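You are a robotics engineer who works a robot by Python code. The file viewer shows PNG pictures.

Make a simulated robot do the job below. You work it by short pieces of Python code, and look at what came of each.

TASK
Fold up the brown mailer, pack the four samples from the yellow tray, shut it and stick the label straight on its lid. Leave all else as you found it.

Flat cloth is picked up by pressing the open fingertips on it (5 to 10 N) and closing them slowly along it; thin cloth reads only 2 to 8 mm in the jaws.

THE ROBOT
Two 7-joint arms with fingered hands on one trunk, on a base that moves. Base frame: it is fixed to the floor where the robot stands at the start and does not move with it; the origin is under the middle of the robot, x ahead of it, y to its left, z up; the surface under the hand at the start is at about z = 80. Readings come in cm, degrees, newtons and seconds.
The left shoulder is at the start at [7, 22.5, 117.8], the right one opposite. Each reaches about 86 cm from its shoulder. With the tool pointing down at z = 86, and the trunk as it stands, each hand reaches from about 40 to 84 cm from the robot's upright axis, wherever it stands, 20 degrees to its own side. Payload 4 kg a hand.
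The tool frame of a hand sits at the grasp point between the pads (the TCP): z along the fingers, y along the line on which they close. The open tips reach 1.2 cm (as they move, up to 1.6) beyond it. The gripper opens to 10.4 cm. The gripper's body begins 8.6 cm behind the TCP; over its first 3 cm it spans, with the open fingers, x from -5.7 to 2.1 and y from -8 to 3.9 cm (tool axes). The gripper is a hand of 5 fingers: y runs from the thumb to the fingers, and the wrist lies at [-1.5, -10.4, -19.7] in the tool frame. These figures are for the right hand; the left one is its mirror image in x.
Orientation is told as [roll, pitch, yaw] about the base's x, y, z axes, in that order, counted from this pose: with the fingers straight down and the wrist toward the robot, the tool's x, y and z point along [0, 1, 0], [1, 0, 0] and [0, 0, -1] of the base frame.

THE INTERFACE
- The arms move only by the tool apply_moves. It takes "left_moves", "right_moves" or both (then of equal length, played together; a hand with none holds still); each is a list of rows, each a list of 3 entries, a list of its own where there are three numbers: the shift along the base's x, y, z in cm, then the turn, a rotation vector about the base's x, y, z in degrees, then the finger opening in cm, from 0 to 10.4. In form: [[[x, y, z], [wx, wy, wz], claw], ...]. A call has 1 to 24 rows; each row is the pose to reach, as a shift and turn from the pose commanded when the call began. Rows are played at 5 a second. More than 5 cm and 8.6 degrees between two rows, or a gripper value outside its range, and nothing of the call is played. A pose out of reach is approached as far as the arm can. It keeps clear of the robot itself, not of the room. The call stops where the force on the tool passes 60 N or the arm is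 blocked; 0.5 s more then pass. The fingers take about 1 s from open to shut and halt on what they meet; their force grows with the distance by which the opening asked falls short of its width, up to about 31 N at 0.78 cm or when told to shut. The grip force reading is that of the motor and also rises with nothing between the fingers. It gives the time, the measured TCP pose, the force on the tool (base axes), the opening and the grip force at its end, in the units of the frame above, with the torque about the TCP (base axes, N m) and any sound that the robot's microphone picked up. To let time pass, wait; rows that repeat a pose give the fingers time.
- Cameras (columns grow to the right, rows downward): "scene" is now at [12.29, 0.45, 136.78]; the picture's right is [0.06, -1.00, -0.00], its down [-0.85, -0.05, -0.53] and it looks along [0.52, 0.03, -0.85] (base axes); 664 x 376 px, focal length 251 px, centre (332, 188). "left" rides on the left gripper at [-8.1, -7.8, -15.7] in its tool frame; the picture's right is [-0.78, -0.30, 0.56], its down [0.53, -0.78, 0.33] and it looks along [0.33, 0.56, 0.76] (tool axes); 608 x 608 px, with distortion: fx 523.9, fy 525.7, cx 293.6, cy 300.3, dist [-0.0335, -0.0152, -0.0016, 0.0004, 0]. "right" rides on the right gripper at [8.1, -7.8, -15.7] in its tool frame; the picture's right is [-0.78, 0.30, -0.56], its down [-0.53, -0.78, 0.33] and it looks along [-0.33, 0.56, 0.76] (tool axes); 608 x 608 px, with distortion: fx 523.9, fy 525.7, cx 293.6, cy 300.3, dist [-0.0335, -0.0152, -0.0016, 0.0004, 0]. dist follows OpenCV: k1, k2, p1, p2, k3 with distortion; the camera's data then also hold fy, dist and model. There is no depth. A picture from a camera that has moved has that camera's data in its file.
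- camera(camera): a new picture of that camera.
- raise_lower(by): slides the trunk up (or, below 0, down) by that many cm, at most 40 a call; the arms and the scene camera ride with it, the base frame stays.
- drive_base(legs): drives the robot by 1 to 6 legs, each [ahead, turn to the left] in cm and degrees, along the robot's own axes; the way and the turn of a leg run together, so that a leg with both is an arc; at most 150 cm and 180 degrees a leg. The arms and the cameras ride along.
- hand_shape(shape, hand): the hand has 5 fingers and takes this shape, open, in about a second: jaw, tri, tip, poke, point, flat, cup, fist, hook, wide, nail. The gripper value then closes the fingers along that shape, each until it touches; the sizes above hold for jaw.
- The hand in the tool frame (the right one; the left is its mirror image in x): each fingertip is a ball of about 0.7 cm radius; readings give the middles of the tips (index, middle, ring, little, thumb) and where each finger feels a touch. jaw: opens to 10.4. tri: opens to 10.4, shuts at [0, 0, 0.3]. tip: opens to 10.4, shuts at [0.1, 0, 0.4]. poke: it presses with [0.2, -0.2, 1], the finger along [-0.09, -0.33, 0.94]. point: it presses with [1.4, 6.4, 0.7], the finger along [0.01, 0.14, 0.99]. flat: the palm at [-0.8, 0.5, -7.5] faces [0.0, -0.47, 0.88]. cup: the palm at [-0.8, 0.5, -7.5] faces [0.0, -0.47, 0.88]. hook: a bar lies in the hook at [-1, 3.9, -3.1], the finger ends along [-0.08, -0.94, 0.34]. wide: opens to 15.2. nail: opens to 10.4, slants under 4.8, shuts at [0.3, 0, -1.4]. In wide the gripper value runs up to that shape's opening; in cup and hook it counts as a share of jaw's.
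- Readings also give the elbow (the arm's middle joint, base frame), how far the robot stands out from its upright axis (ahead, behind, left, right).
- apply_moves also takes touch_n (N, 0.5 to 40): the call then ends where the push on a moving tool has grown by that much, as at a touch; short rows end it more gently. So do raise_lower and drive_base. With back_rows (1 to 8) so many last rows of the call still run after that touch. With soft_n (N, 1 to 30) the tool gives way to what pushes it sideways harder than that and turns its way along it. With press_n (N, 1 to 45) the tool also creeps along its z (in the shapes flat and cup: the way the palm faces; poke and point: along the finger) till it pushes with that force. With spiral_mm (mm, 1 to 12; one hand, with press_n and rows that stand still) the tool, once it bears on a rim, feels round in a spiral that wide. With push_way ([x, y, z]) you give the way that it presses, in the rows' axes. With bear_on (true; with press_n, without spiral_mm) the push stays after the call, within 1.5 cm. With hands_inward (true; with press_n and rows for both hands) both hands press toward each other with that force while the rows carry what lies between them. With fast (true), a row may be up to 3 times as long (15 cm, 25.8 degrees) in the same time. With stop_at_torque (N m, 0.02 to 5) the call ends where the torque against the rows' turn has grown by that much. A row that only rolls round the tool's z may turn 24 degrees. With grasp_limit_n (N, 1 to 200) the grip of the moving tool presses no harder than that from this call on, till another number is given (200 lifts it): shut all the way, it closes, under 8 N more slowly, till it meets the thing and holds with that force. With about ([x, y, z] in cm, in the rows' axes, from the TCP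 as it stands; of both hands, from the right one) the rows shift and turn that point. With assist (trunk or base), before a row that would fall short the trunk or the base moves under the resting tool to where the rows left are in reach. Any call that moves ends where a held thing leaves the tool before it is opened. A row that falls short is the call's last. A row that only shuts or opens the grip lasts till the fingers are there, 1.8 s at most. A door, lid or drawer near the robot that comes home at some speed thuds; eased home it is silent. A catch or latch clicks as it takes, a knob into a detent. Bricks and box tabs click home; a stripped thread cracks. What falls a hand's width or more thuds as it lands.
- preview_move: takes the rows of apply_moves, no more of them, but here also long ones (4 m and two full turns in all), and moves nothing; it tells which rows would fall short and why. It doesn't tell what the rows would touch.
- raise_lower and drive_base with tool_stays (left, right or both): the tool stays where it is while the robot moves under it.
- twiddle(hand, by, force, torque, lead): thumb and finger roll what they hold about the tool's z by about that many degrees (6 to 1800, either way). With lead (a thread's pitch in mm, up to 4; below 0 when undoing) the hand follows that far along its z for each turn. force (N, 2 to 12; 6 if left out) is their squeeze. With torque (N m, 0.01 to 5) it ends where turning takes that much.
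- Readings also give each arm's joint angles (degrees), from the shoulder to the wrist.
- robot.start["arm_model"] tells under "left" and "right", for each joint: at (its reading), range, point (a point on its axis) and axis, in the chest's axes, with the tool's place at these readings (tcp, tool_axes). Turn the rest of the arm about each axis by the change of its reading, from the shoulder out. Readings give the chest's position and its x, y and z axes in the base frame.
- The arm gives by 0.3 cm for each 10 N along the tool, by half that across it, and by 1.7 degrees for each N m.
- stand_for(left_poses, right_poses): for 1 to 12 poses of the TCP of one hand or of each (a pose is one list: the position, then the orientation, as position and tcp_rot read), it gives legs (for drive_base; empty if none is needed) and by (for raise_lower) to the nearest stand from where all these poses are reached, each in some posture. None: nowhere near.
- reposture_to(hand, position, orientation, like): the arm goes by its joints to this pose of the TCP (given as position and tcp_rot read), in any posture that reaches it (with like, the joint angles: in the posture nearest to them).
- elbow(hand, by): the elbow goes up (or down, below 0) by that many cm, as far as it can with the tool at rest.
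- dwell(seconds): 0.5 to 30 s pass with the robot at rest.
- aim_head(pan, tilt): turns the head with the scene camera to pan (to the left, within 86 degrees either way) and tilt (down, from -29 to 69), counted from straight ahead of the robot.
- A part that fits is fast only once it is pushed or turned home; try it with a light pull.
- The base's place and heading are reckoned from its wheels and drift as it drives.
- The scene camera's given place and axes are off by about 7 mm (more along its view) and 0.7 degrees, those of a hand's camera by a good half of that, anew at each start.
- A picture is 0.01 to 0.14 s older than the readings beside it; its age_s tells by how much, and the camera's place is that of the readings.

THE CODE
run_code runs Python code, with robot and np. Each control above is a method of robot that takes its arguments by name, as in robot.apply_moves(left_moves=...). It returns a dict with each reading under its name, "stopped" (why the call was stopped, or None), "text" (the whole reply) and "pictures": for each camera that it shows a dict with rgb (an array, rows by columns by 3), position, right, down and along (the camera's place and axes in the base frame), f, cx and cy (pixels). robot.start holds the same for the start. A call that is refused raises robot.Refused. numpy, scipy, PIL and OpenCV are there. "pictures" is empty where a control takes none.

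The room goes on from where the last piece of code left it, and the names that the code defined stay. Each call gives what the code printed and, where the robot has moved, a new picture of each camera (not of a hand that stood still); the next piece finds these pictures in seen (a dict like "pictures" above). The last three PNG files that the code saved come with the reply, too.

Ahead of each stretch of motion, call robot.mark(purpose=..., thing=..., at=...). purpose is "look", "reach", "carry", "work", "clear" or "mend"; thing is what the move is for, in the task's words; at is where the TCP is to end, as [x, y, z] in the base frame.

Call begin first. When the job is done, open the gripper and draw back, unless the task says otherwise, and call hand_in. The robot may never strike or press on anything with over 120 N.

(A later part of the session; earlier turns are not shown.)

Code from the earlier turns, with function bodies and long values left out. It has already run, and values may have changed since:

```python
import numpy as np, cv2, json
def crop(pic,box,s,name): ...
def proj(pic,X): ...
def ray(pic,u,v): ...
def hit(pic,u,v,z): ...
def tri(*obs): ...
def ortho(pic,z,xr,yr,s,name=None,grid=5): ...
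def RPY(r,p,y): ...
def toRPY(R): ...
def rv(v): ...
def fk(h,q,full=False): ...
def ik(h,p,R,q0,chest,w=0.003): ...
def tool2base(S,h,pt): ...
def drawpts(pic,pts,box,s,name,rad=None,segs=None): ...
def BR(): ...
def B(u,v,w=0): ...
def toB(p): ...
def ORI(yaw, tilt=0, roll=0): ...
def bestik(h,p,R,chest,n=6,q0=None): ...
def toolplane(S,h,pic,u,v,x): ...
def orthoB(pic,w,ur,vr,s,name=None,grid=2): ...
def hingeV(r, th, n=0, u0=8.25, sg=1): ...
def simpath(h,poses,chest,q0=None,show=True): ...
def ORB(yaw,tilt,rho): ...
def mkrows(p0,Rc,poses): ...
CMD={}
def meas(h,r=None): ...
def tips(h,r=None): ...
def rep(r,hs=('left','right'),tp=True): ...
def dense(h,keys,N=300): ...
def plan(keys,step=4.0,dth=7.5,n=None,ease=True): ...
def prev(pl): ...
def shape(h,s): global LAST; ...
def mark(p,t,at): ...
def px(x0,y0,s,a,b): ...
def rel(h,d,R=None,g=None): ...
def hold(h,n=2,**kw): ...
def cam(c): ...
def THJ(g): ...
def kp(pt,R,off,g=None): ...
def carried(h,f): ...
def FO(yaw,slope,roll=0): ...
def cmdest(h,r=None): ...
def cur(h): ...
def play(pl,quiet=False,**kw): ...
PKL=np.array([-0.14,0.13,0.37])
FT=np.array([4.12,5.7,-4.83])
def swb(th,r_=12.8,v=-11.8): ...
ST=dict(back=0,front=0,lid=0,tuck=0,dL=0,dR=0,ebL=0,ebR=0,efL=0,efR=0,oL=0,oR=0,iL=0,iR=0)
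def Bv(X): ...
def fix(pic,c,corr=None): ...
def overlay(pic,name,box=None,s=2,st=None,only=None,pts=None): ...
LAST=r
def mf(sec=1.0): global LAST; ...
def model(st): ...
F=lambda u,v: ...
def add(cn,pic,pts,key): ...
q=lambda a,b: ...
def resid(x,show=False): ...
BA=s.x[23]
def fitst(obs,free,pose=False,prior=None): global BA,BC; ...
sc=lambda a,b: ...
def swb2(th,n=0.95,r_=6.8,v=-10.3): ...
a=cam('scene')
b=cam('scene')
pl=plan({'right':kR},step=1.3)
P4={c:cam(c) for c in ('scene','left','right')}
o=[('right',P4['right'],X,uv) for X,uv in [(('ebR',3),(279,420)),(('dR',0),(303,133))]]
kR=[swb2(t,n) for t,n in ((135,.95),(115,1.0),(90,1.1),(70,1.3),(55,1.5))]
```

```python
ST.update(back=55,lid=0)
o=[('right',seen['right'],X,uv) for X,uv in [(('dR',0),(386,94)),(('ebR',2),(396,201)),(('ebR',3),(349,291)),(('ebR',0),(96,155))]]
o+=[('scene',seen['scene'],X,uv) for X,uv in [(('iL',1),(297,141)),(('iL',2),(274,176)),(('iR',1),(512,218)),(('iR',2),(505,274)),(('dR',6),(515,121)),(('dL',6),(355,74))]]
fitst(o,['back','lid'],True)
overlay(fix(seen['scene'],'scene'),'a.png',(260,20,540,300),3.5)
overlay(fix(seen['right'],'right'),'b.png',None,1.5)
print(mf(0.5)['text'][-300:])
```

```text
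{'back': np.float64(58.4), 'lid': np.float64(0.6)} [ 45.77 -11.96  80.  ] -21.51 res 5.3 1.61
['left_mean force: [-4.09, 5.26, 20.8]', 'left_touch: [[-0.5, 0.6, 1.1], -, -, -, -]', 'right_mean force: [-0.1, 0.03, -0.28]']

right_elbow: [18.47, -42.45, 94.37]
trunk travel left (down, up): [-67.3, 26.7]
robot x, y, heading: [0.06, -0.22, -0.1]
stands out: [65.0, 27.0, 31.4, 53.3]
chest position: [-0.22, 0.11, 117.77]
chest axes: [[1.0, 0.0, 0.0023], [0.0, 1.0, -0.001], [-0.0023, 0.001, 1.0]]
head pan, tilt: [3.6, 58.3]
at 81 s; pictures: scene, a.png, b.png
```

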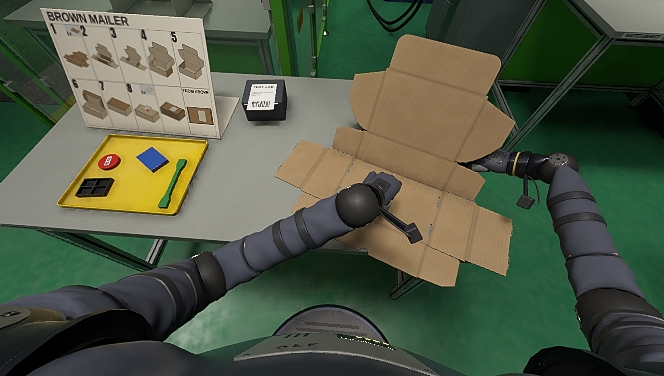

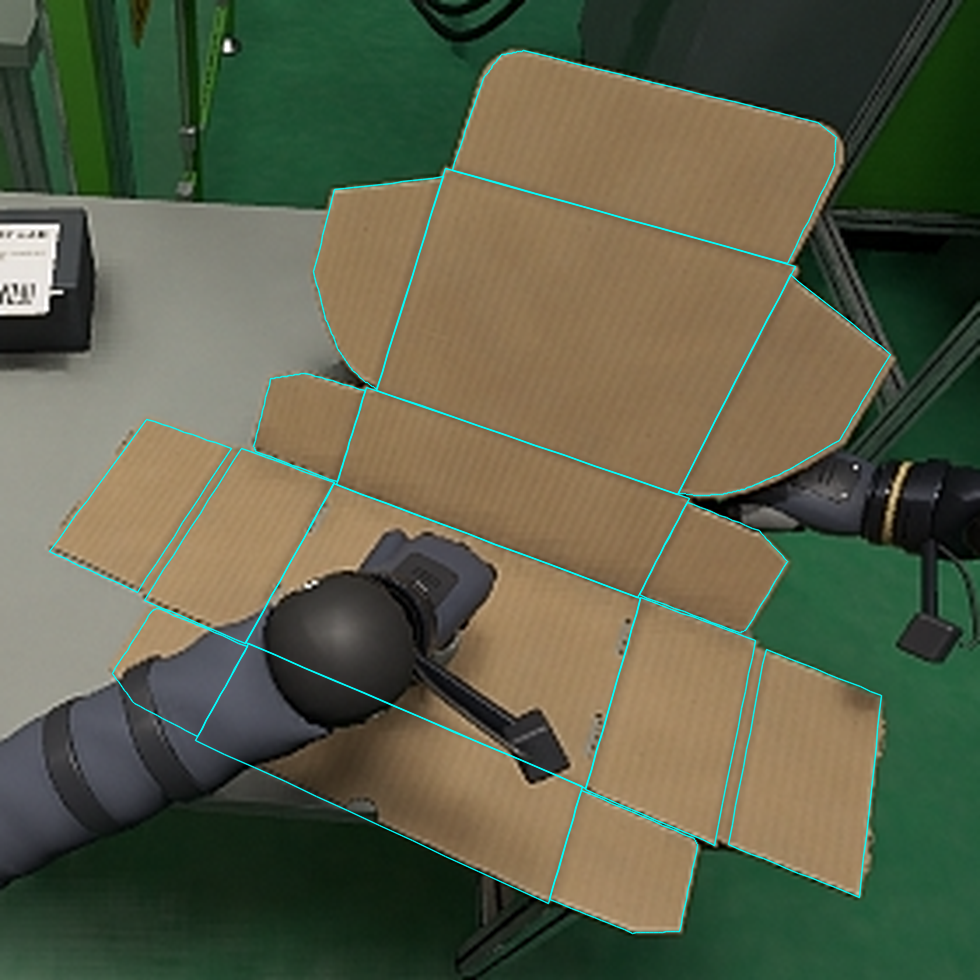

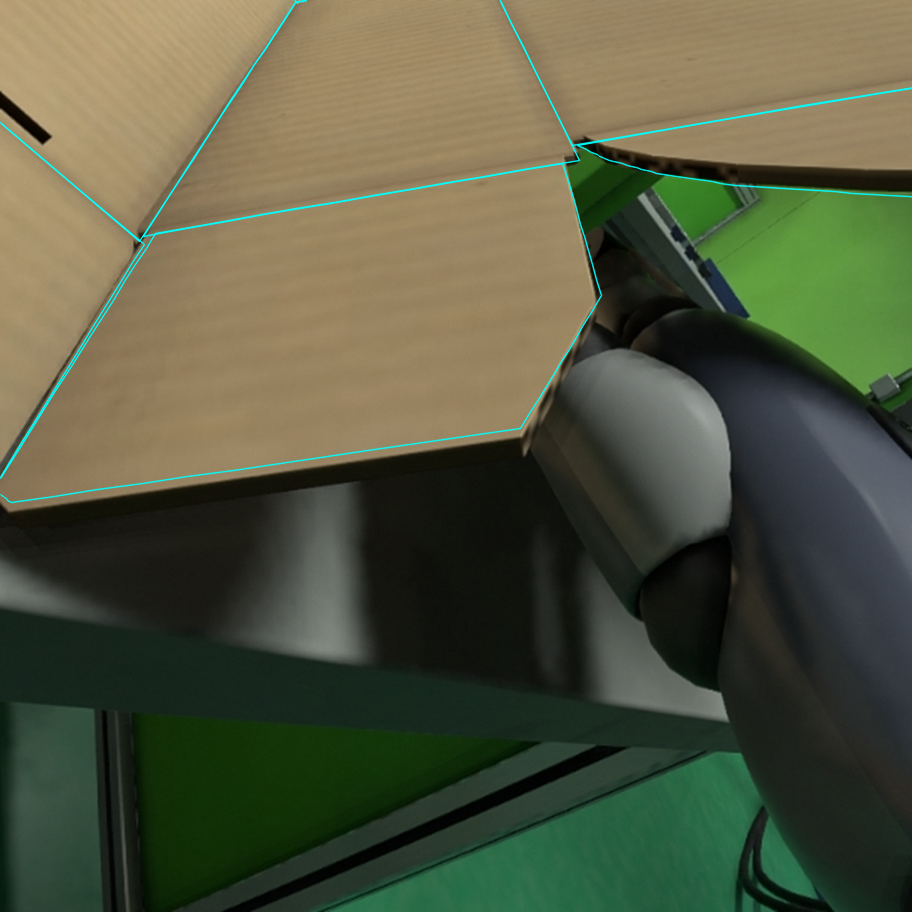

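```python
def liftoff(h,dz=2.4): 
    CMD.pop(h,None); return [rel(h,[0,0,dz*0.5]),rel(h,[0,0,dz])]
RL=ORI(-55,28)
kL=liftoff('left')+[kp(B(-2.5,13,4.0),ORI(-35,22),PKL),kp(B(-2,24,2.5),RL,PKL),kp(B(-2,24.3,1.2),RL,PKL)]
pl=plan({'left':kL},step=3.5); prev(pl)
mark('reach','brown mailer',kL[-1][0])
r=play(pl,quiet=True)
mark('work','brown mailer',cur('left')[0])
r=hold('left',5,press_n=25,bear_on=True,push_way=[0,0,-1],quiet=True); rep(r,('left',))
def swb3(th,n=0.95,r_=7.2,v=-10.3):
    yaw=np.interp(th,[56,90,145],[84,88,88]); sl=np.interp(th,[56,90,175],[3,5,10]); ro=np.interp(th,[56,110,170],[-10,-12,-26])
    u,w=hingeV(r_,th,n); return kp(B(u,v,w+0.14),FO(yaw,sl,ro),FT)
kR=[swb3(t) for t in (58,75,95,115,132)]
mark('work','brown mailer',swb3(174)[0])
r=play(plan({'right':kR},step=1.6,ease=False),quiet=True); print(r['right_ft_force'])
kR=[swb3(t) for t in (145,160,174)]
r=play(plan({'right':kR},step=0.8,ease=False),touch_n=8)
```

```text
10 rows; every row is in reach
t 85.4 stopped: None | chest [-0.42, 0.05, 117.81]
  left tcpB [-2.2  24.97  1.  ] rot [0.7, -28.5, -76.3] F [-3.6, 4.8, 26.1] T [-0.25, 0.1, -0.04] w 0.0 0.0 q [34.0, 42.1, -47.4, 84.0, 114.4, -49.6, -75.6] elb [22.62, 43.35, 97.32]
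     tipsB [[-2.19, 24.6, 0.81], [-2.94, 27.54, 4.89], [-2.13, 29.05, 5.59], [-1.39, 29.97, 6.06], [-4.01, 26.37, 4.39]]
  > left_mean force: [-2.31, 2.65, 19.91]
  > left_still pressing with: 25
  > left_touch: [[-0.47, 0.48, 1.11], -, -, -, -]
  > right_mean force: [-0.23, 0.07, 0.27]
  > left joints allow a turn about the tool's z of: [130.0, -30.0]
[1.8, -0.1, 1.0]
t 88.7 stopped: stopped in row 4 (right hand): the force on the tool changed by as much as was asked; the commanded pose now lies on the row's line, as far along as the tool got | chest [-0.38, 0.02, 117.8]
  right tcpB [  9.02 -14.19   0.77] rot [-21.2, -19.0, 72.6] F [2.4, 0.4, 2.2] T [0.16, 0.22, -0.17] w 9.63 0.0 q [-2.2, 46.0, -3.2, 101.1, 92.8, -53.1, -81.4] elb [7.91, -46.07, 94.47]
     tipsB [[6.38, -5.89, 5.68], [8.84, -4.99, 5.79], [10.56, -5.87, 7.23], [12.46, -8.63, 8.34], [3.16, -10.22, 5.35]]
  > left_still pressing with: 25
  > left_touch: [[-0.41, 0.4, 0.83], -, -, -, -]
  > right_touch: [-, -, -, -, [4.67, 5.82, -3.89]]
  > right joints allow a turn about the tool's z of: [90.0, -210.0]
  > stopped in row 4 (right hand): the force on the tool changed by as much as was asked; the commanded pose now lies on the row's line, as far along as the tool got
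at 89 s; pictures: scene, right, left
```

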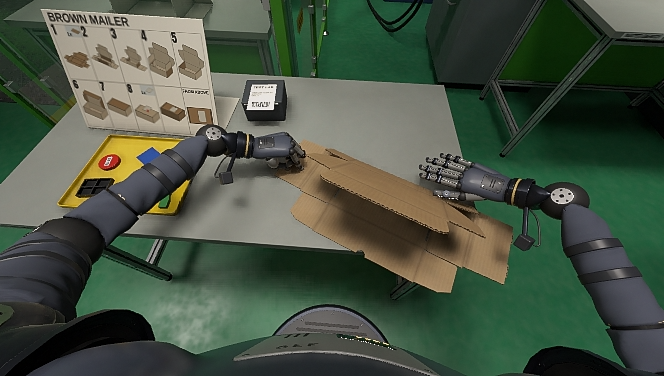

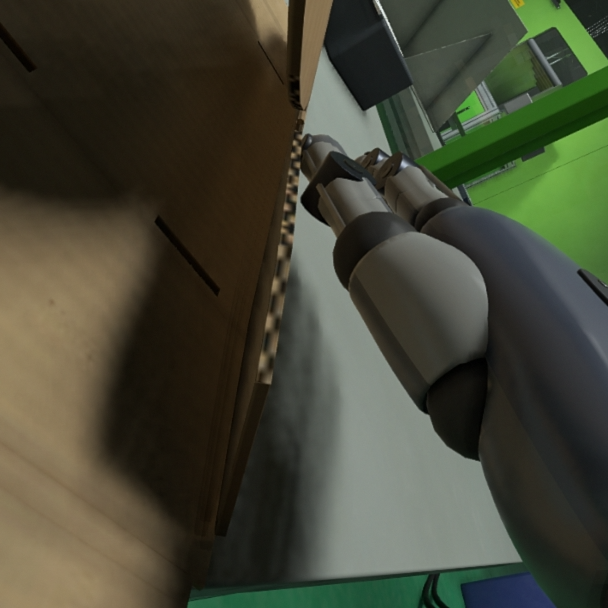

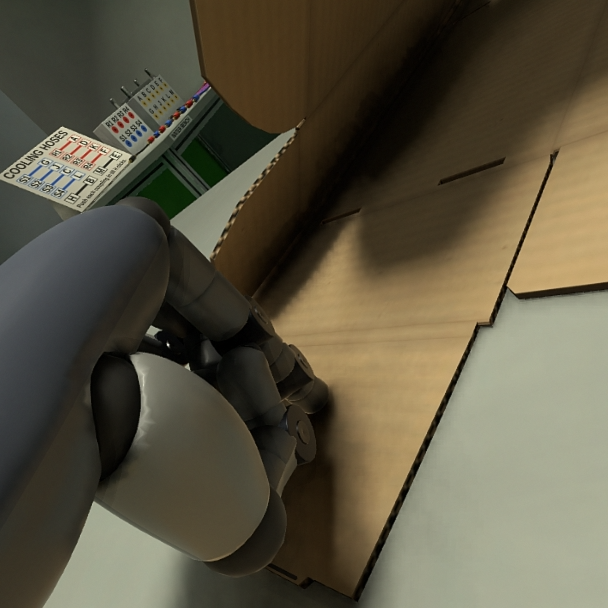

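```python
for i in range(3): mf(3.0)
ST.update(back=135,lid=3)
o=[('right',seen['right'],X,uv) for X,uv in [(('ebR',3),(258,382)),(F(2.7,-11.8),(162,215)),(F(6.05,-12.25),(215,295))]]
o+=[('left',seen['left'],X,uv) for X,uv in [(('iL',2),(352,595)),(('oL',2),(490,322)),(('efL',0),(558,152))]]
o+=[('scene',seen['scene'],X,uv) for X,uv in [(('iR',1),(513,224)),(('iR',2),(503,283)),(('efL',3),(292,211))]]
fitst(o,['back'],True)
overlay(fix(cam('scene'),'scene'),'a.png',(260,100,540,300),3.5)
overlay(fix(cam('right'),'right'),'b.png',None,1.5)
```

```text
['left_mean force: [-1.99, 1.0, 24.07]', 'left_touch: [[-0.53, 0.54, 1.11], -, -, -, -]', 'right_mean force: [1.31, -0.53, 1.9]', 'right_touch: [-, -, -, -, [4.0, 5.39, -4.23]]']
['left_mean force: [-0.42, -1.54, 24.06]', 'left_touch: [[-0.35, 0.39, 1.02], -, -, -, -]', 'right_mean force: [1.03, -0.38, 1.26]', 'right_touch: [-, -, -, -, [4.04, 5.47, -4.31]]']
['left_mean force: [-0.93, -0.64, 24.32]', 'left_touch: [[-0.6, 0.44, 1.08], -, -, -, -]', 'right_mean force: [1.3, -0.77, 1.21]', 'right_touch: [-, -, -, -, [4.08, 5.35, -4.24]]']
{'back': np.float64(135.2)} [ 45.29 -11.79  80.  ] -24.31 res 3.7 1.75
at 98 s; pictures: scene, a.png, b.png
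```

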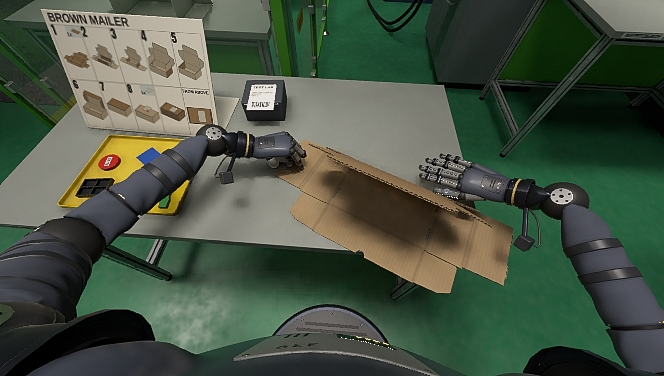

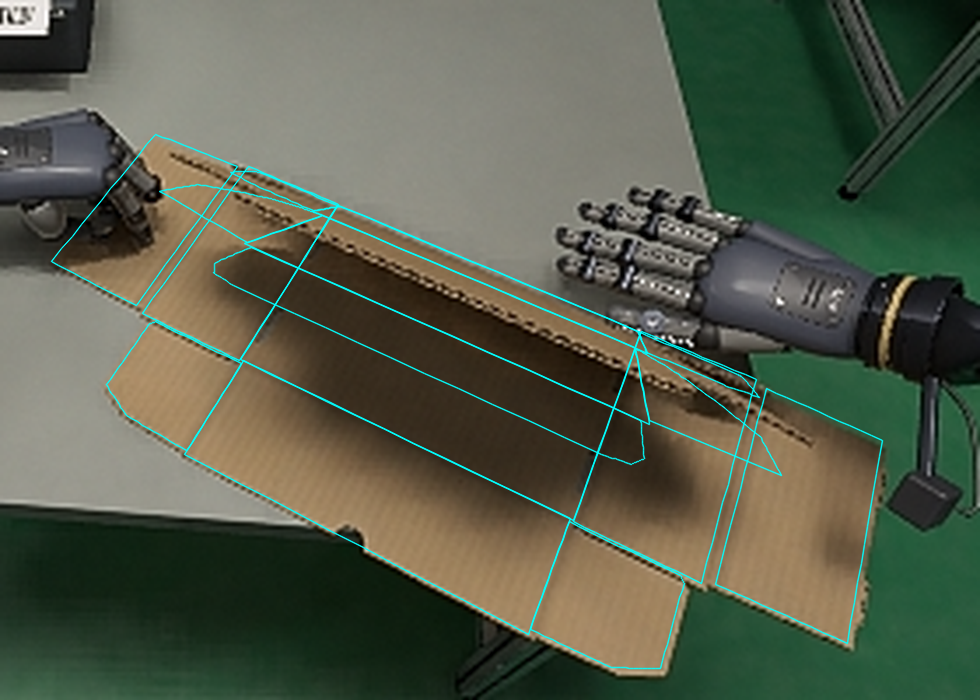

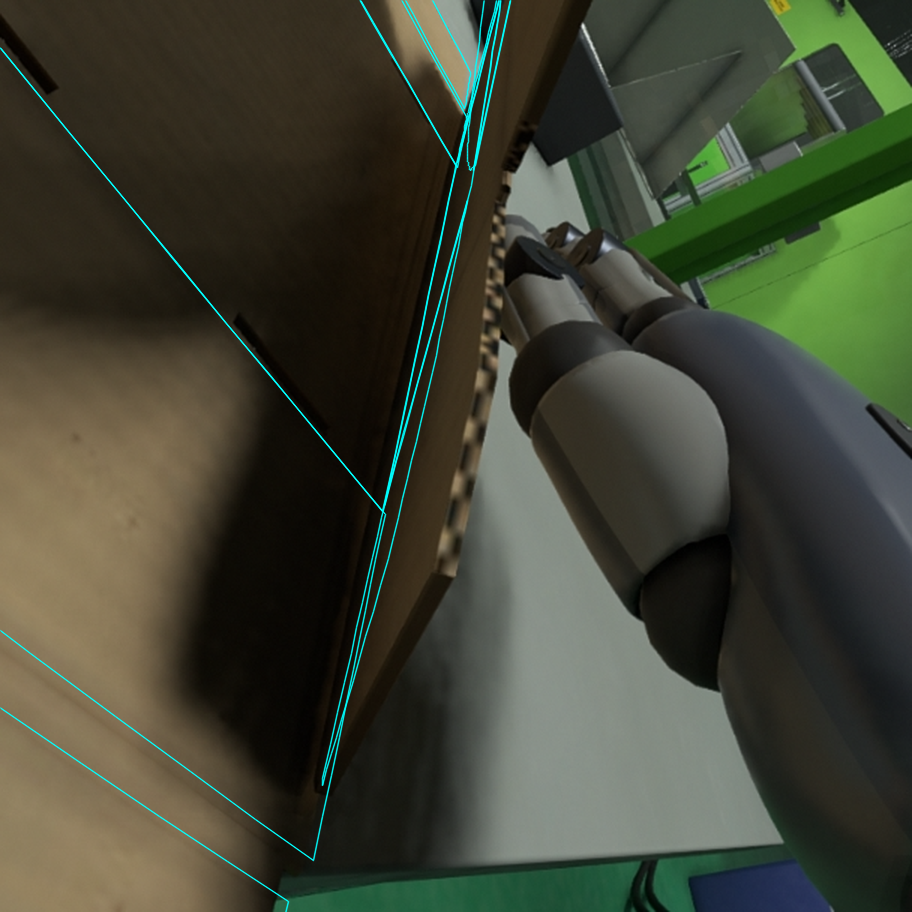

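```python
BC=B(-0.4,0,0); BA-=0.8
CMD.pop('right',None)
kR=[swb3(t,n) for t,n in ((112,1.0),(90,1.1),(70,1.4),(56,1.8))]
mark('clear','brown mailer',kR[-1][0])
r=play(plan({'right':kR},step=1.8)); mf(0.6)
ST.update(back=60,lid=1)
overlay(fix(cam('scene'),'scene'),'a.png',(260,20,540,300),3.5)
overlay(fix(cam('right'),'right'),'b.png',None,1.5)
```

```text
t 100.2 stopped: None | chest [-0.35, -0.09, 117.8]
  right tcpB [ 18.65 -13.95  -0.71] rot [-11.3, -24.9, 64.0] F [0.0, 0.0, 0.3] T [-0.03, 0.01, 0.0] w 9.63 0.1 q [14.6, 40.7, -6.8, 77.0, 99.2, -61.6, -84.5] elb [15.38, -43.57, 93.75]
     tipsB [[17.08, -6.15, 5.34], [19.55, -5.3, 5.13], [21.46, -6.34, 6.18], [23.43, -9.22, 6.69], [13.74, -10.29, 5.1]]
  > left_still pressing with: 25
  > left_touch: [[-0.4, 0.32, 1.03], -, -, -, -]
  > right joints allow a turn about the tool's z of: [300.0, -120.0]
['left_mean force: [-1.09, -1.43, 24.45]', 'left_touch: [[-0.4, 0.31, 1.02], -, -, -, -]', 'right_mean force: [0.05, 0.48, -0.04]']
at 101 s; pictures: scene, right, a.png, b.png
```

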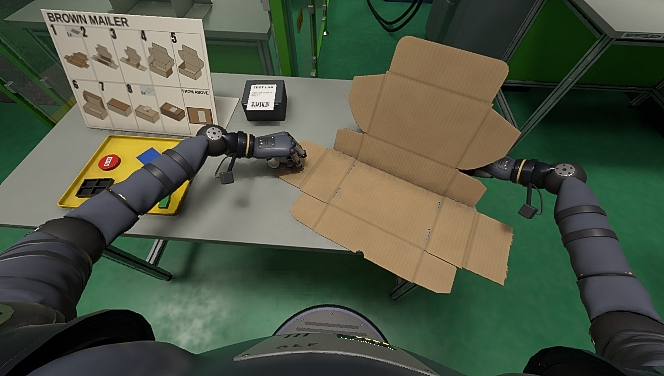

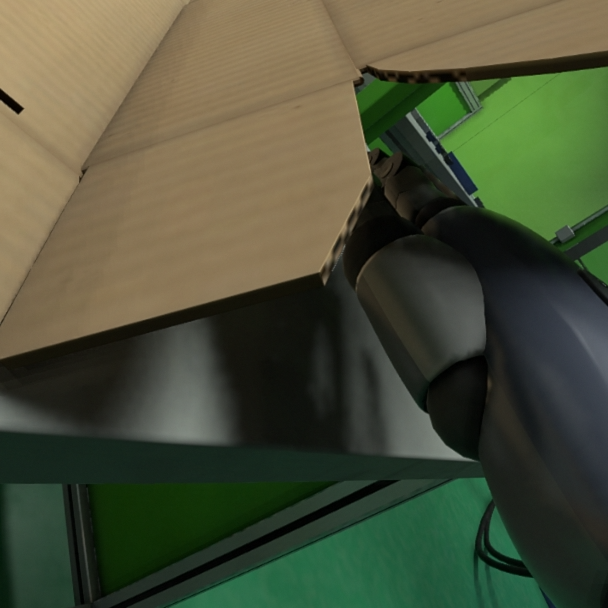

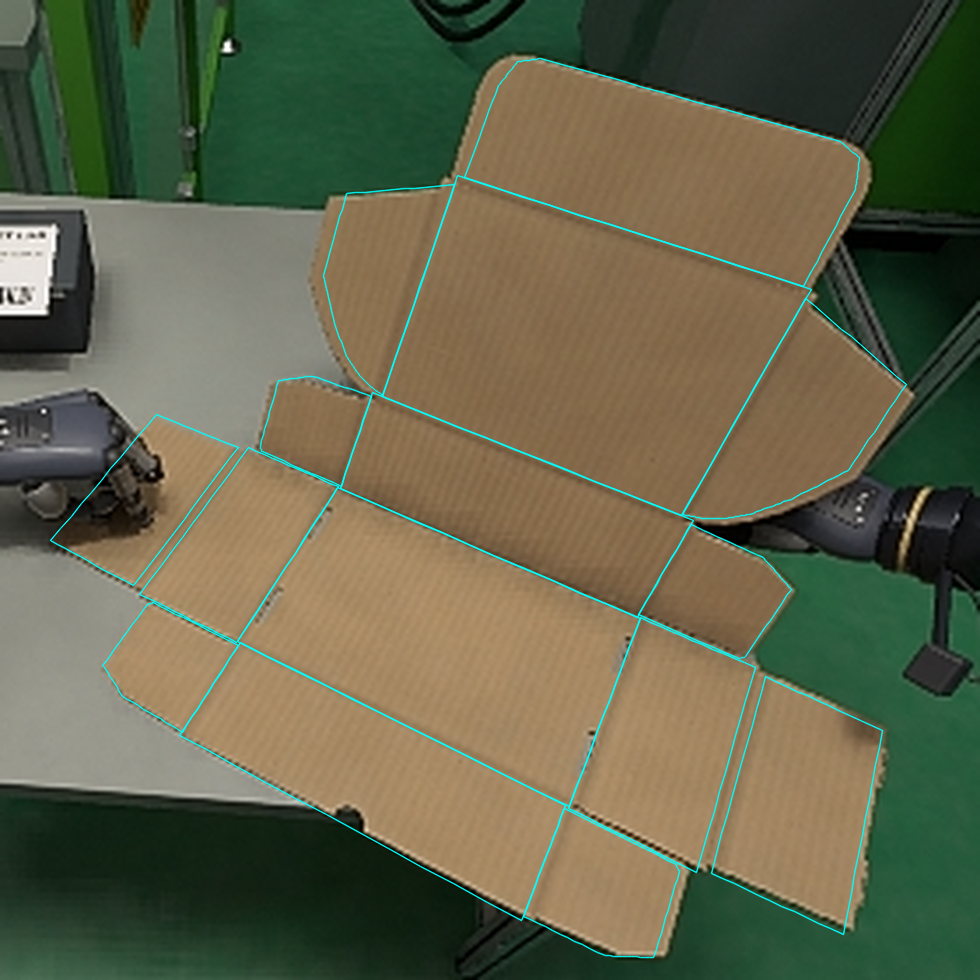

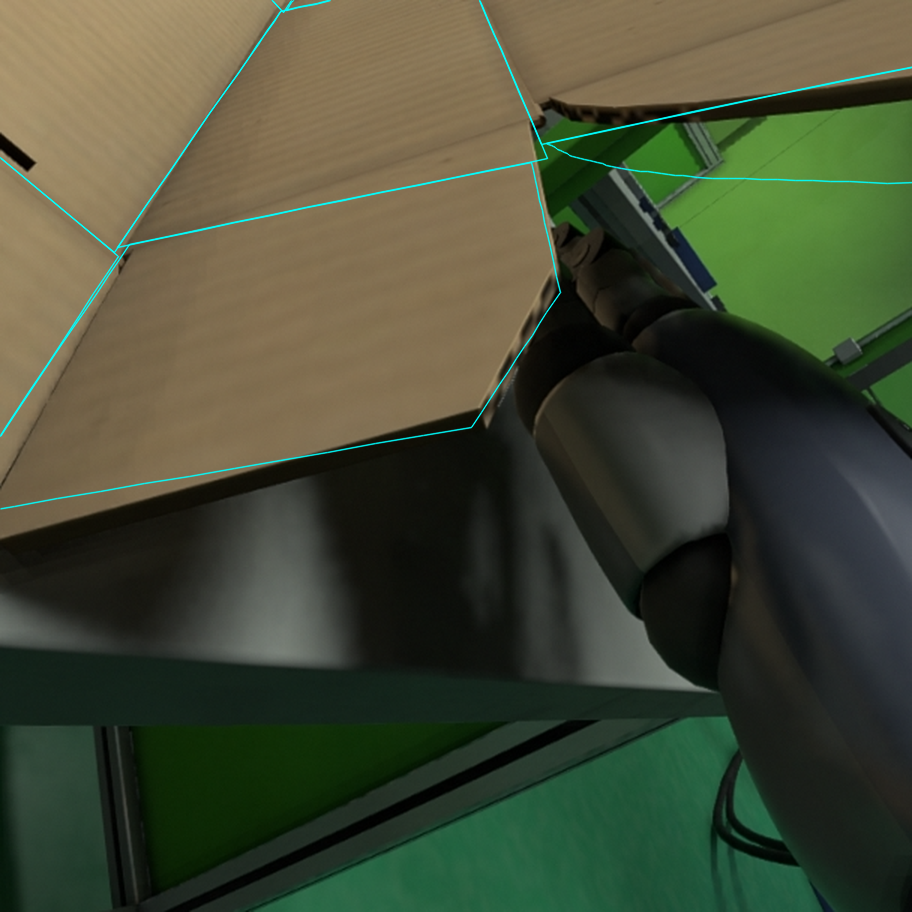

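```python
o=[('right',seen['right'],X,uv) for X,uv in [(('dR',0),(367,67)),(('ebR',2),(371,174)),(('ebR',3),(320,272)),(('ebR',0),(84,171))]]
sc=lambda a,b:px(260,20,3.5,a,b)
o+=[('scene',seen['scene'],X,sc(*uv)) for X,uv in [(('iR',1),(884,727)),(('iR',2),(848,928)),(('dR',6),(914,395)),(('dL',6),(329,198)),(('efL',3),(104,664)),(('efR',3),(667,953))]]
o+=[('left',cam('left'),('iL',2),(352,595))]
fitst(o,['back','lid'],True)
a=cam('right'); mf(4); b=cam('right')
crop(a,(250,30,450,330),3,'a.png'); crop(b,(250,30,450,330),3,'b.png')
```

```text
{'back': np.float64(66.6), 'lid': np.float64(3.5)} [ 45.08 -11.86  80.  ] -24.63 res 4.8 1.31
['left_mean force: [3.57, -1.32, 24.65]', 'left_touch: [[-1.06, 0.16, 0.97], -, -, -, -]', 'right_mean force: [-0.08, -0.03, -0.11]']
at 105 s; pictures: scene, left, a.png, b.png
```

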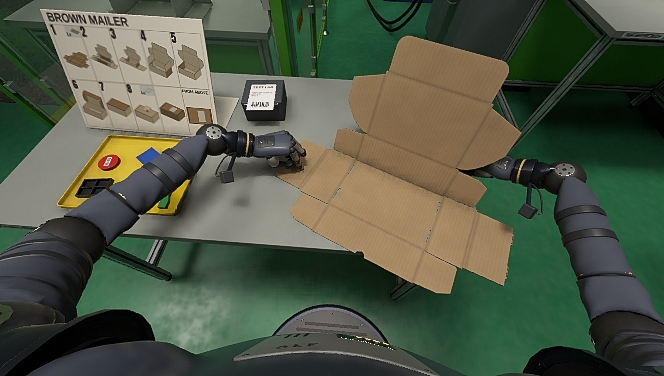

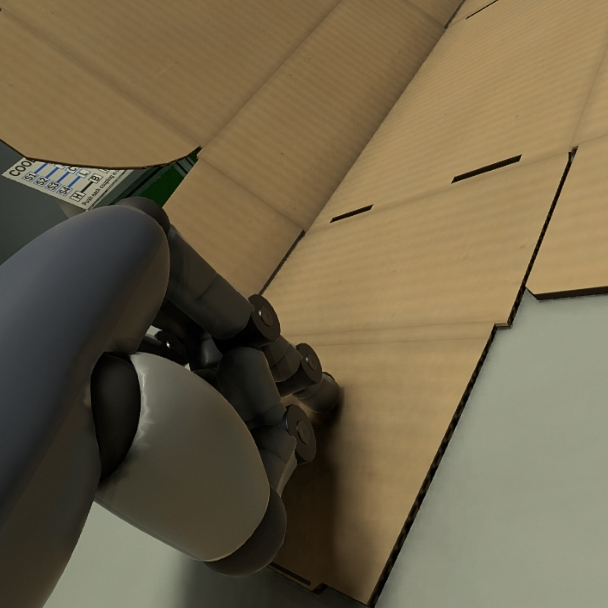

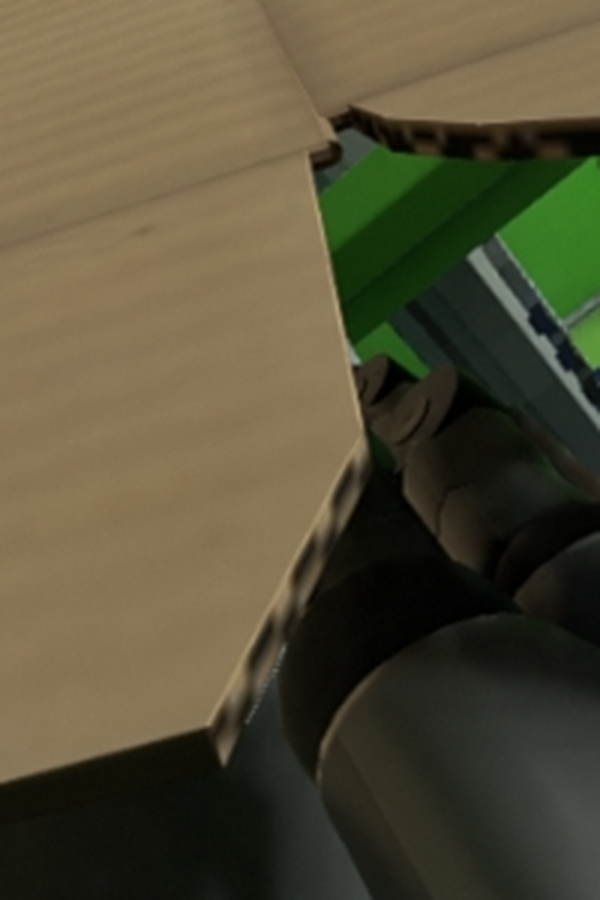

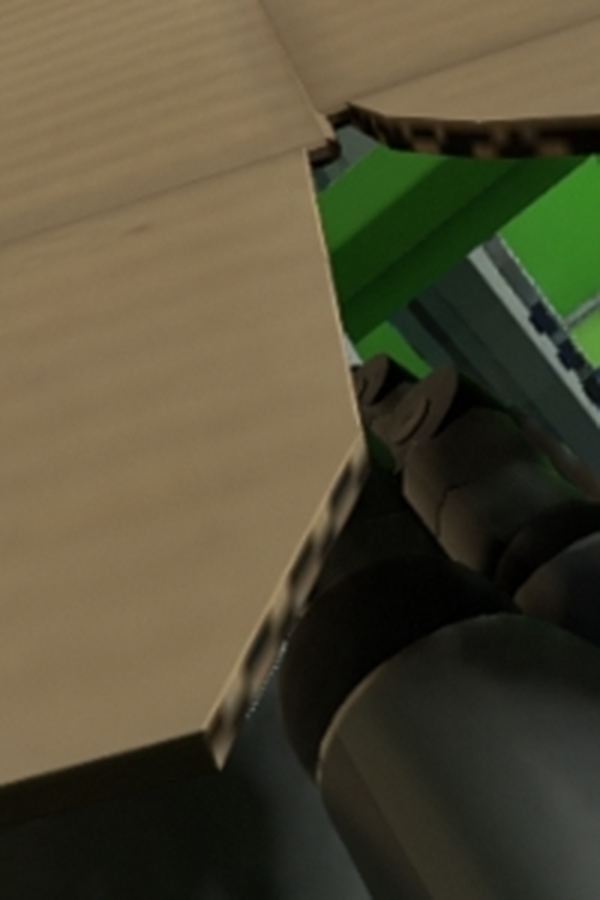

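```python
RL=ORI(-12,40)
kL=liftoff('left',2.8)+[kp(B(-4,11,4.0),ORI(-28,34),PKL),kp(B(-4.2,-2,2.6),RL,PKL),kp(B(-4.2,-2.4,1.2),RL,PKL)]
pl=plan({'left':kL},step=3.8); prev(pl)
mark('reach','brown mailer',kL[-1][0])
r=play(pl,quiet=True)
mark('work','brown mailer',cur('left')[0])
r=hold('left',4,press_n=15,bear_on=True,push_way=[0,0,-1],quiet=True); rep(r,('left',))
kR=[swb3(67,1.0,7.2,-9.2)]+[swb3(t,0.95,7.2,-8.5) for t in (85,105,122)]
mark('work','brown mailer',swb3(137,0.95,7.2,-8.5)[0])
r=play(plan({'right':kR},step=1.8,ease=False),quiet=True); print(r['right_ft_force'])
r=play(plan({'right':[swb3(t,0.95,7.2,-8.5) for t in (131,140)]},step=0.5,ease=False),touch_n=3.5)
mf(5); mf(25)
ST.update(back=135,lid=8)
overlay(fix(cam('right'),'right'),'b.png',None,1.5)
```

```text
10 rows; every row is in reach
t 108.5 stopped: None | chest [-0.01, -0.07, 117.86]
  left tcpB [-5.51 -2.23  0.73] rot [-1.1, -39.8, -36.2] F [-4.3, 3.4, 13.1] T [-0.05, 0.01, 0.0] w 0.0 0.1 q [-15.4, 0.1, -40.6, 112.4, -11.6, -23.7, 2.5] elb [-0.3, 21.41, 85.55]
     tipsB [[-5.11, -2.49, 0.71], [-8.47, -0.58, 4.03], [-9.0, 1.12, 4.53], [-9.14, 2.33, 4.89], [-8.39, -2.2, 3.64]]
  > left_mean force: [-2.32, 3.35, 12.45]
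  > left_still pressing with: 15
  > left_touch: [[-0.2, -0.02, 0.65], -, -, -, -]
  > right_mean force: [-0.36, 0.25, 0.07]
  > left joints allow a turn about the tool's z of: [190.0, 0.0]
[1.8, -0.4, 0.0]
t 111.3 stopped: None | chest [-0.13, 0.0, 117.79]
  right tcpB [  9.26 -12.11   0.95] rot [-19.9, -19.2, 70.3] F [0.9, -1.1, 2.3] T [0.16, 0.15, -0.05] w 9.63 0.1 q [-3.1, 45.7, -4.2, 104.8, 88.7, -50.8, -74.9] elb [8.03, -45.98, 94.79]
     tipsB [[6.55, -3.89, 5.93], [8.99, -2.93, 6.0], [10.76, -3.78, 7.39], [12.74, -6.49, 8.45], [3.65, -8.19, 5.78]]
  > left_still pressing with: 15
  > left_touch: [[-0.22, -0.17, 0.58], -, -, -, -]
  > right_touch: [-, -, -, -, [4.55, 5.87, -4.02]]
  > right joints allow a turn about the tool's z of: [90.0, -220.0]
['left_mean force: [-1.83, 2.79, 15.15]', 'left_touch: [[-0.18, 0.0, 0.71], -, -, -, -]', 'right_mean force: [2.05, -0.99, 1.99]', 'right_touch: [-, -, -, -, [4.11, 5.4, -4.3]]']
['left_mean force: [-3.52, 3.51, 14.31]', 'left_touch: [[-0.2, 0.2, 0.68], -, -, -, -]', 'right_mean force: [0.93, -0.59, 0.99]', 'right_touch: [-, -, -, -, [4.25, 5.34, -4.24]]']
at 141 s; pictures: scene, right, left, b.png
```

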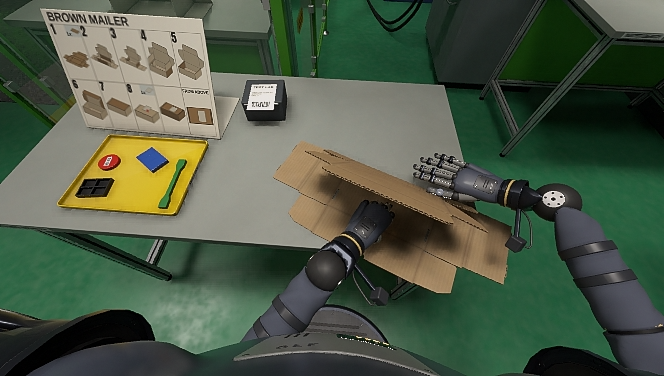

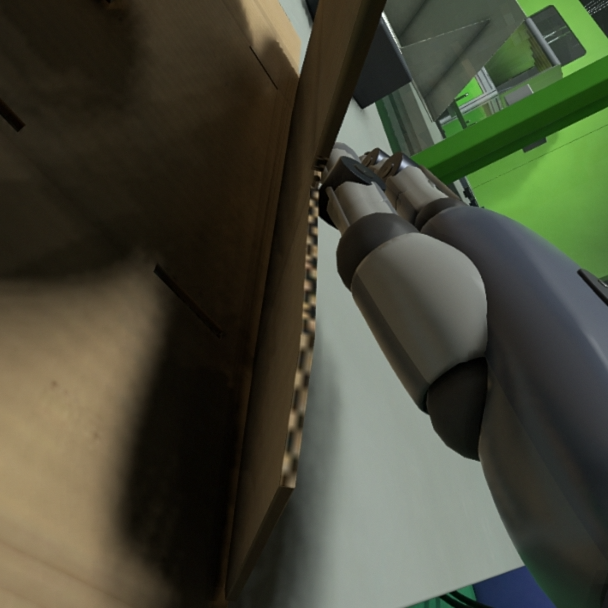

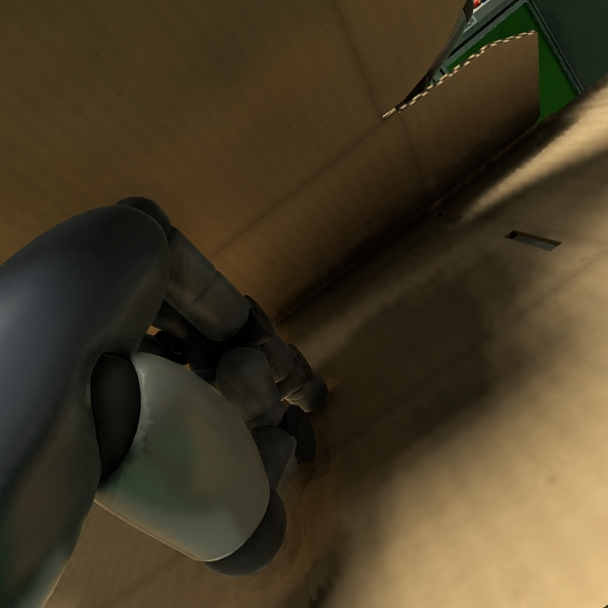

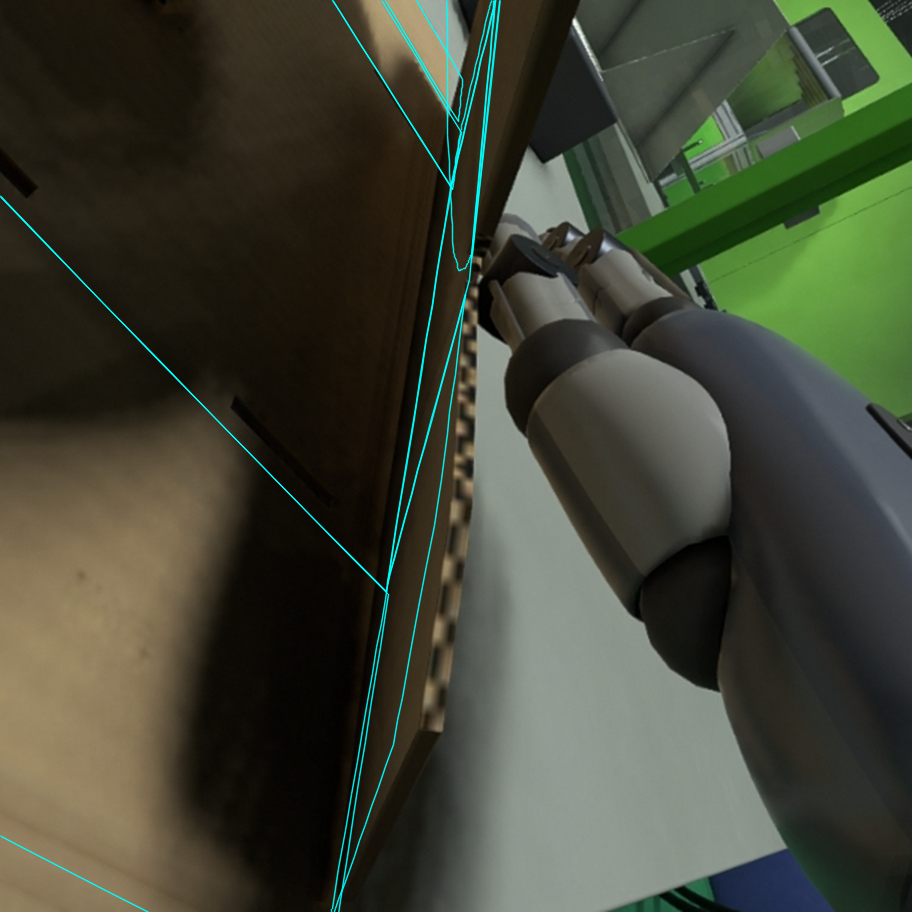

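```python
BC=B(-0.7,0,0)
CMD.pop('right',None)
kR=[swb3(t,n,7.2,v) for t,n,v in ((115,1.0,-8.5),(95,1.2,-9),(78,1.6,-9.5),(66,2.0,-10))]
mark('clear','brown mailer',kR[-1][0])
r=play(plan({'right':kR},step=1.8)); mf(0.6)
ST.update(back=75,lid=3)
overlay(fix(cam('scene'),'scene'),'a.png',(260,20,540,300),3.5)
```

```text
t 143.6 stopped: None | chest [-0.16, 0.03, 117.79]
  right tcpB [ 18.12 -13.53  -0.24] rot [-11.3, -24.1, 65.1] F [0.2, 0.2, 0.2] T [-0.01, 0.03, 0.02] w 9.63 0.0 q [13.5, 41.5, -6.8, 80.1, 98.5, -61.6, -82.7] elb [14.63, -44.05, 94.04]
     tipsB [[16.47, -5.67, 5.7], [18.93, -4.79, 5.48], [20.84, -5.8, 6.54], [22.84, -8.65, 7.09], [13.13, -9.81, 5.48]]
  > left_still pressing with: 15
  > left_touch: [[-0.2, 0.08, 0.71], -, -, -, -]
  > right joints allow a turn about the tool's z of: [300.0, -120.0]
['left_mean force: [-3.99, 3.47, 14.38]', 'left_touch: [[-0.2, 0.18, 0.7], -, -, -, -]', 'right_mean force: [-0.02, 0.25, 0.23]']
at 144 s; pictures: scene, right, a.png
```

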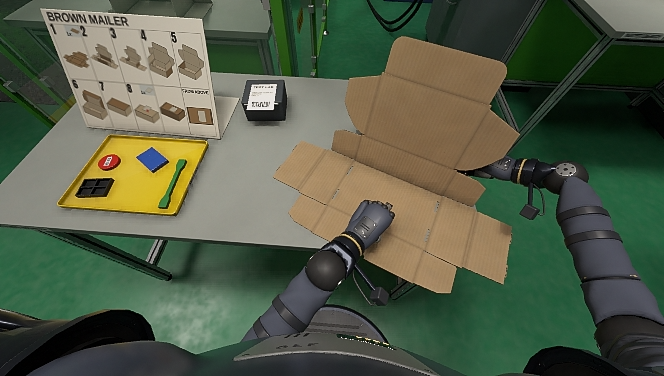

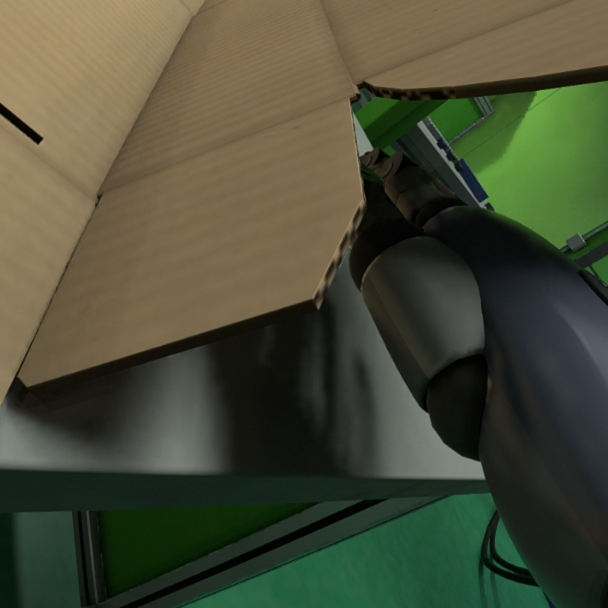

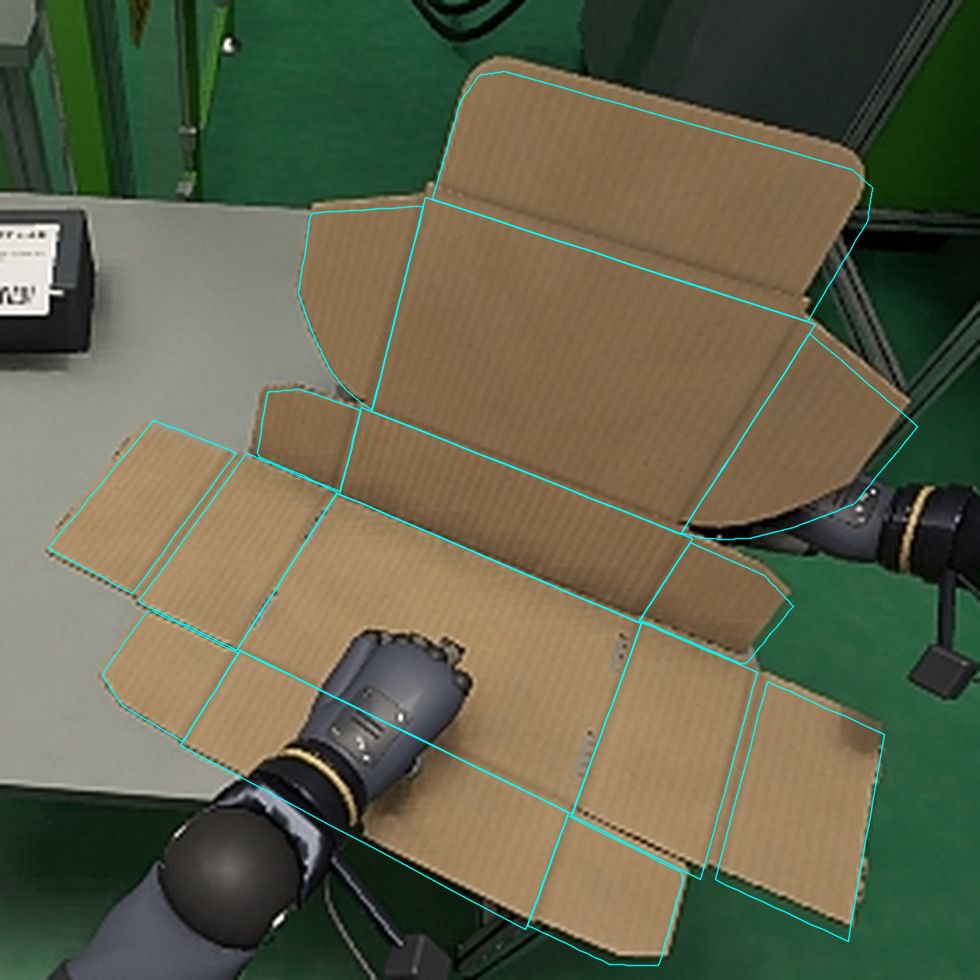

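```python
o=[('right',seen['right'],X,uv) for X,uv in [(('dR',0),(363,82)),(('ebR',2),(361,201)),(('ebR',3),(312,299)),(('ebR',0),(101,196)),(('ebR',4),(29,386))]]
o+=[('scene',seen['scene'],X,sc(*uv)) for X,uv in [(('iR',1),(882,723)),(('iR',2),(850,924)),(('dR',6),(909,402)),(('dL',6),(314,203)),(('efL',3),(100,677)),(('efR',3),(668,955)),(('iL',2),(47,549)),(('iL',1),(150,420))]]
fitst(o,['back','lid'],True)
```

```text
{'back': np.float64(70.7), 'lid': np.float64(2.0)} [ 44.85 -11.46  80.  ] -23.36 res 2.3 1.06
at 144 s; pictures: none, as the robot has not moved
```

```python
BODY=[('kn',(1.0,3.0,-7.9),1.2),('kn',(-1.1,3.0,-8),1.2),('kn',(-3,2.7,-8.2),1.2),('kn',(-4.7,2.0,-8.6),1.1),('palm',(0,0.3,-10.3),2.2),('palm',(-3.4,0.3,-10.3),2.2),('palm',(0,-2,-12),2.3),('palm',(-3.2,-2,-12),2.4),('wr',(-1.5,-4.7,-13.5),3.3),('wr',(-1.5,-7.1,-15.3),3.8),('wrist',(-1.5,-10.4,-19.7),4.8),('cam',(8.6,-8.6,-16.8),2.3),('stalk',(4.5,-8.2,-16.5),1.0)]
def chain(n,pts,rs):
    o=[]
    for i in range(len(pts)-1):
        for f in (0,0.34,0.67): o.append((n,tuple(np.array(pts[i])*(1-f)+np.array(pts[i+1])*f),rs[i]*(1-f)+rs[i+1]*f))
    return o+[(n+'tip',tuple(pts[-1]),rs[-1])]
CURL=[chain('mid',[(-1.1,3,-8),(-1.1,2.6,-3.4),(-1,-0.1,-3),(-0.9,-0.4,-4.75)],[1.1,.95,.8,.62]),chain('ring',[(-3,2.7,-8.2),(-2.9,2.1,-3.9),(-2.6,-0.4,-3.7),(-2.5,-.7,-5.5)],[1.1,.95,.8,.6]),chain('lit',[(-4.7,2,-8.6),(-4.5,1.5,-5),(-4,-0.5,-4.6),(-3.7,-.8,-6.2)],[1,.85,.75,.55])]
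def handsph(sh,g):
    o=list(BODY)
    if sh=='poke':
        o+=chain('idx',[(1,3,-7.9),(0.7,2.0,-3.7),(0.4,0.85,-1.3),(0.14,0.13,0.37)],[1.1,.95,.8,.62])+sum(CURL,[])+chain('th',[(0.5,-2,-8.8),(0,-4.2,-4.8),(0.4,-2.2,-3),(0.6,-.3,-4)],[1.9,1.2,.9,.7])
    elif sh in('jaw','tri','tip','wide'):
        y=0.68+g/2
        o+=chain('th',[(0.5,-2,-8.8),(0,-(2.3+0.17*g),-4.7),(0,-(1.2+0.39*g),-1.8),(0,-y,0.25)],[1.9,1.2,.9,.7])
        for j,(n,kx,ky,kz,tx,tz) in enumerate([('idx',1,3,-7.9,.6,.35),('mid',-1.1,3,-8,-1.1,.4),('ring',-3,2.7,-8.2,-2.8,0),('lit',-4.7,2,-8.6,-4.3,-1.6)]):
            if (sh=='tip' and j>0) or (sh=='tri' and j>1): o+=CURL[j-1]; continue
            tx=0 if sh=='tip' else tx
            o+=chain(n,[(kx,ky,kz),((kx+tx)/2,2.2+0.2*g,(kz+tz)/2-0.2),(tx,1.15+0.39*g,tz-1.8),(tx,y,tz)],[1.1,.95,.8,.62])
    elif sh=='flat':
        o+=chain('th',[(2,-2,-9),(3.3,1.5,-7),(3.9,3.8,-5.8),(4.12,5.7,-4.83)],[1.9,1.2,.9,.7])
        for n,k_,t_ in [('idx',(1,3,-7.9),(1.2,9.6,-2.45)),('mid',(-1.1,3,-8),(-1,10.6,-1.94)),('ring',(-3,2.7,-8.2),(-3.25,9.7,-2.4)),('lit',(-4.7,2,-8.6),(-5.5,7.5,-3.7))]:
            k_=np.array(k_);t_=np.array(t_); o+=chain(n,[k_,k_*.5+t_*.5,k_*.2+t_*.8,t_],[1.1,.95,.8,.62])
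    return o
def sphB(h,sh,p,R,g):
    o=handsph(sh,g or 0); C=np.array([c for n,c,r in o],float)
    if h=='left': C[:,0]*=-1
    return [n for n,c,r in o],toB(p+C@R.T),np.array([r for n,c,r in o])
def polydist(C,Q):
    n=np.cross(Q[1]-Q[0],Q[-1]-Q[0]); n/=np.linalg.norm(n); d=(C-Q[0])@n; Pp=C-np.outer(d,n); ins=np.ones(len(C),bool); de=np.full(len(C),1e9); cen=Q.mean(0)
    for i in range(len(Q)):
        a,b=Q[i],Q[(i+1)%len(Q)]; e=b-a; m=np.cross(n,e); m*=np.sign((cen-a)@m); ins&=((Pp-a)@m>=0)
        t=np.clip((C-a)@e/(e@e),0,1); de=np.minimum(de,np.linalg.norm(C-a-np.outer(t,e),axis=1))
    return np.where(ins,np.abs(d),de)
def chk(h,sh,key,st=None,other=None,thr=0.6,tag=''):
    s_=dict(ST); s_.update(st or {}); N,C,Rr_=sphB(h,sh,*key); out=[]
    for k,Q in model(s_).items():
        d=polydist(C,Q)-Rr_; best={}
        for i in np.where(d<thr)[0]: best[N[i]]=min(best.get(N[i],9),d[i])
        out+=['%s/%s %.1f'%(k,n,v) for n,v in best.items()]
    Cb=Bv(C); dx=np.maximum(30.7-Cb[:,0],0); dy=np.maximum(-34.6-Cb[:,1],0); dz=np.maximum(Cb[:,2]-80,0)+np.maximum(72-Cb[:,2],0); d=np.sqrt(dx**2+dy**2+dz**2)-Rr_
    if d.min()<thr: out.append('TABLE/%s %.1f'%(N[d.argmin()],d.min()))
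    if other is not None:
        N2,C2,R2=sphB('left' if h=='right' else 'right',*other); D=np.linalg.norm(C[:,None]-C2[None],axis=2)-Rr_[:,None]-R2[None]; i,j=np.unravel_index(D.argmin(),D.shape)
        if D.min()<3: out.append('HANDS %s-%s %.1f'%(N[i],N2[j],D.min()))
    print(tag,'; '.join(out))
PKR=np.array([0.14,0.13,0.37])
def earpt(wall,sd,th,phi,e,a,n=0.9):
    sg=1 if wall=='back' else -1; sv=1 if sd=='L' else -1; t=np.radians(th); f=np.radians(phi)
    av=np.array([sg*np.cos(t),0,np.sin(t)]); nv=np.array([-sg*np.sin(t),0,np.cos(t)]); V=np.array([0,sv,0.])
    return B(*(np.array([sg*8.25,sv*12.37,0.24])+av*a+(V*np.cos(f)+nv*np.sin(f))*e+(V*np.sin(f)-nv*np.cos(f))*n))
ST.update(dR=3,ebR=0)
oL=('poke',*meas('left'),0)
EB=[(0,71,88,50,6.2,5.6,2.2),(0,71,88,50,6.2,5.6,1.0),(25,76,86,48,6.1,5.6,.9),(55,78,80,45,6.0,5.6,.9),(90,71,68,42,6.0,5.6,.9),(115,66,55,40,6,5.6,.9),(135,63,48,38,6,5.6,.9)]
kE=[]
for phi,th,yaw,tilt,e,a,n in EB:
    k=kp(earpt('back','R',th,phi,e,a,n),ORI(yaw,tilt),PKR); kE.append(k); chk('right','poke',k,dict(back=th,ebR=phi),oL,tag=str(phi)+str(toB(k[0]).round(1)))
prev(plan({'right':kE}));
```

```text
0[ 12.3 -18.9   5. ] ebR/idx 0.6
0[ 11.1 -18.9   5.3] ebR/idx -0.5; ebR/idxtip 0.4
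25[  8.  -18.6   6.3] ebR/idx -0.1; ebR/idxtip 0.3
55[  5.2 -16.9   6.8] ebR/idx 0.2; ebR/idxtip 0.3
90[  4.4 -13.6   7.7] ebR/idx 0.4; ebR/idxtip 0.3
115[  5.1 -11.    7.9] ebR/idx 0.5; ebR/idxtip 0.3
135[ 6.3 -9.1  7.7] ebR/idx 0.6; ebR/idxtip 0.3
12 rows; every row is in reach
at 144 s; pictures: scene
```

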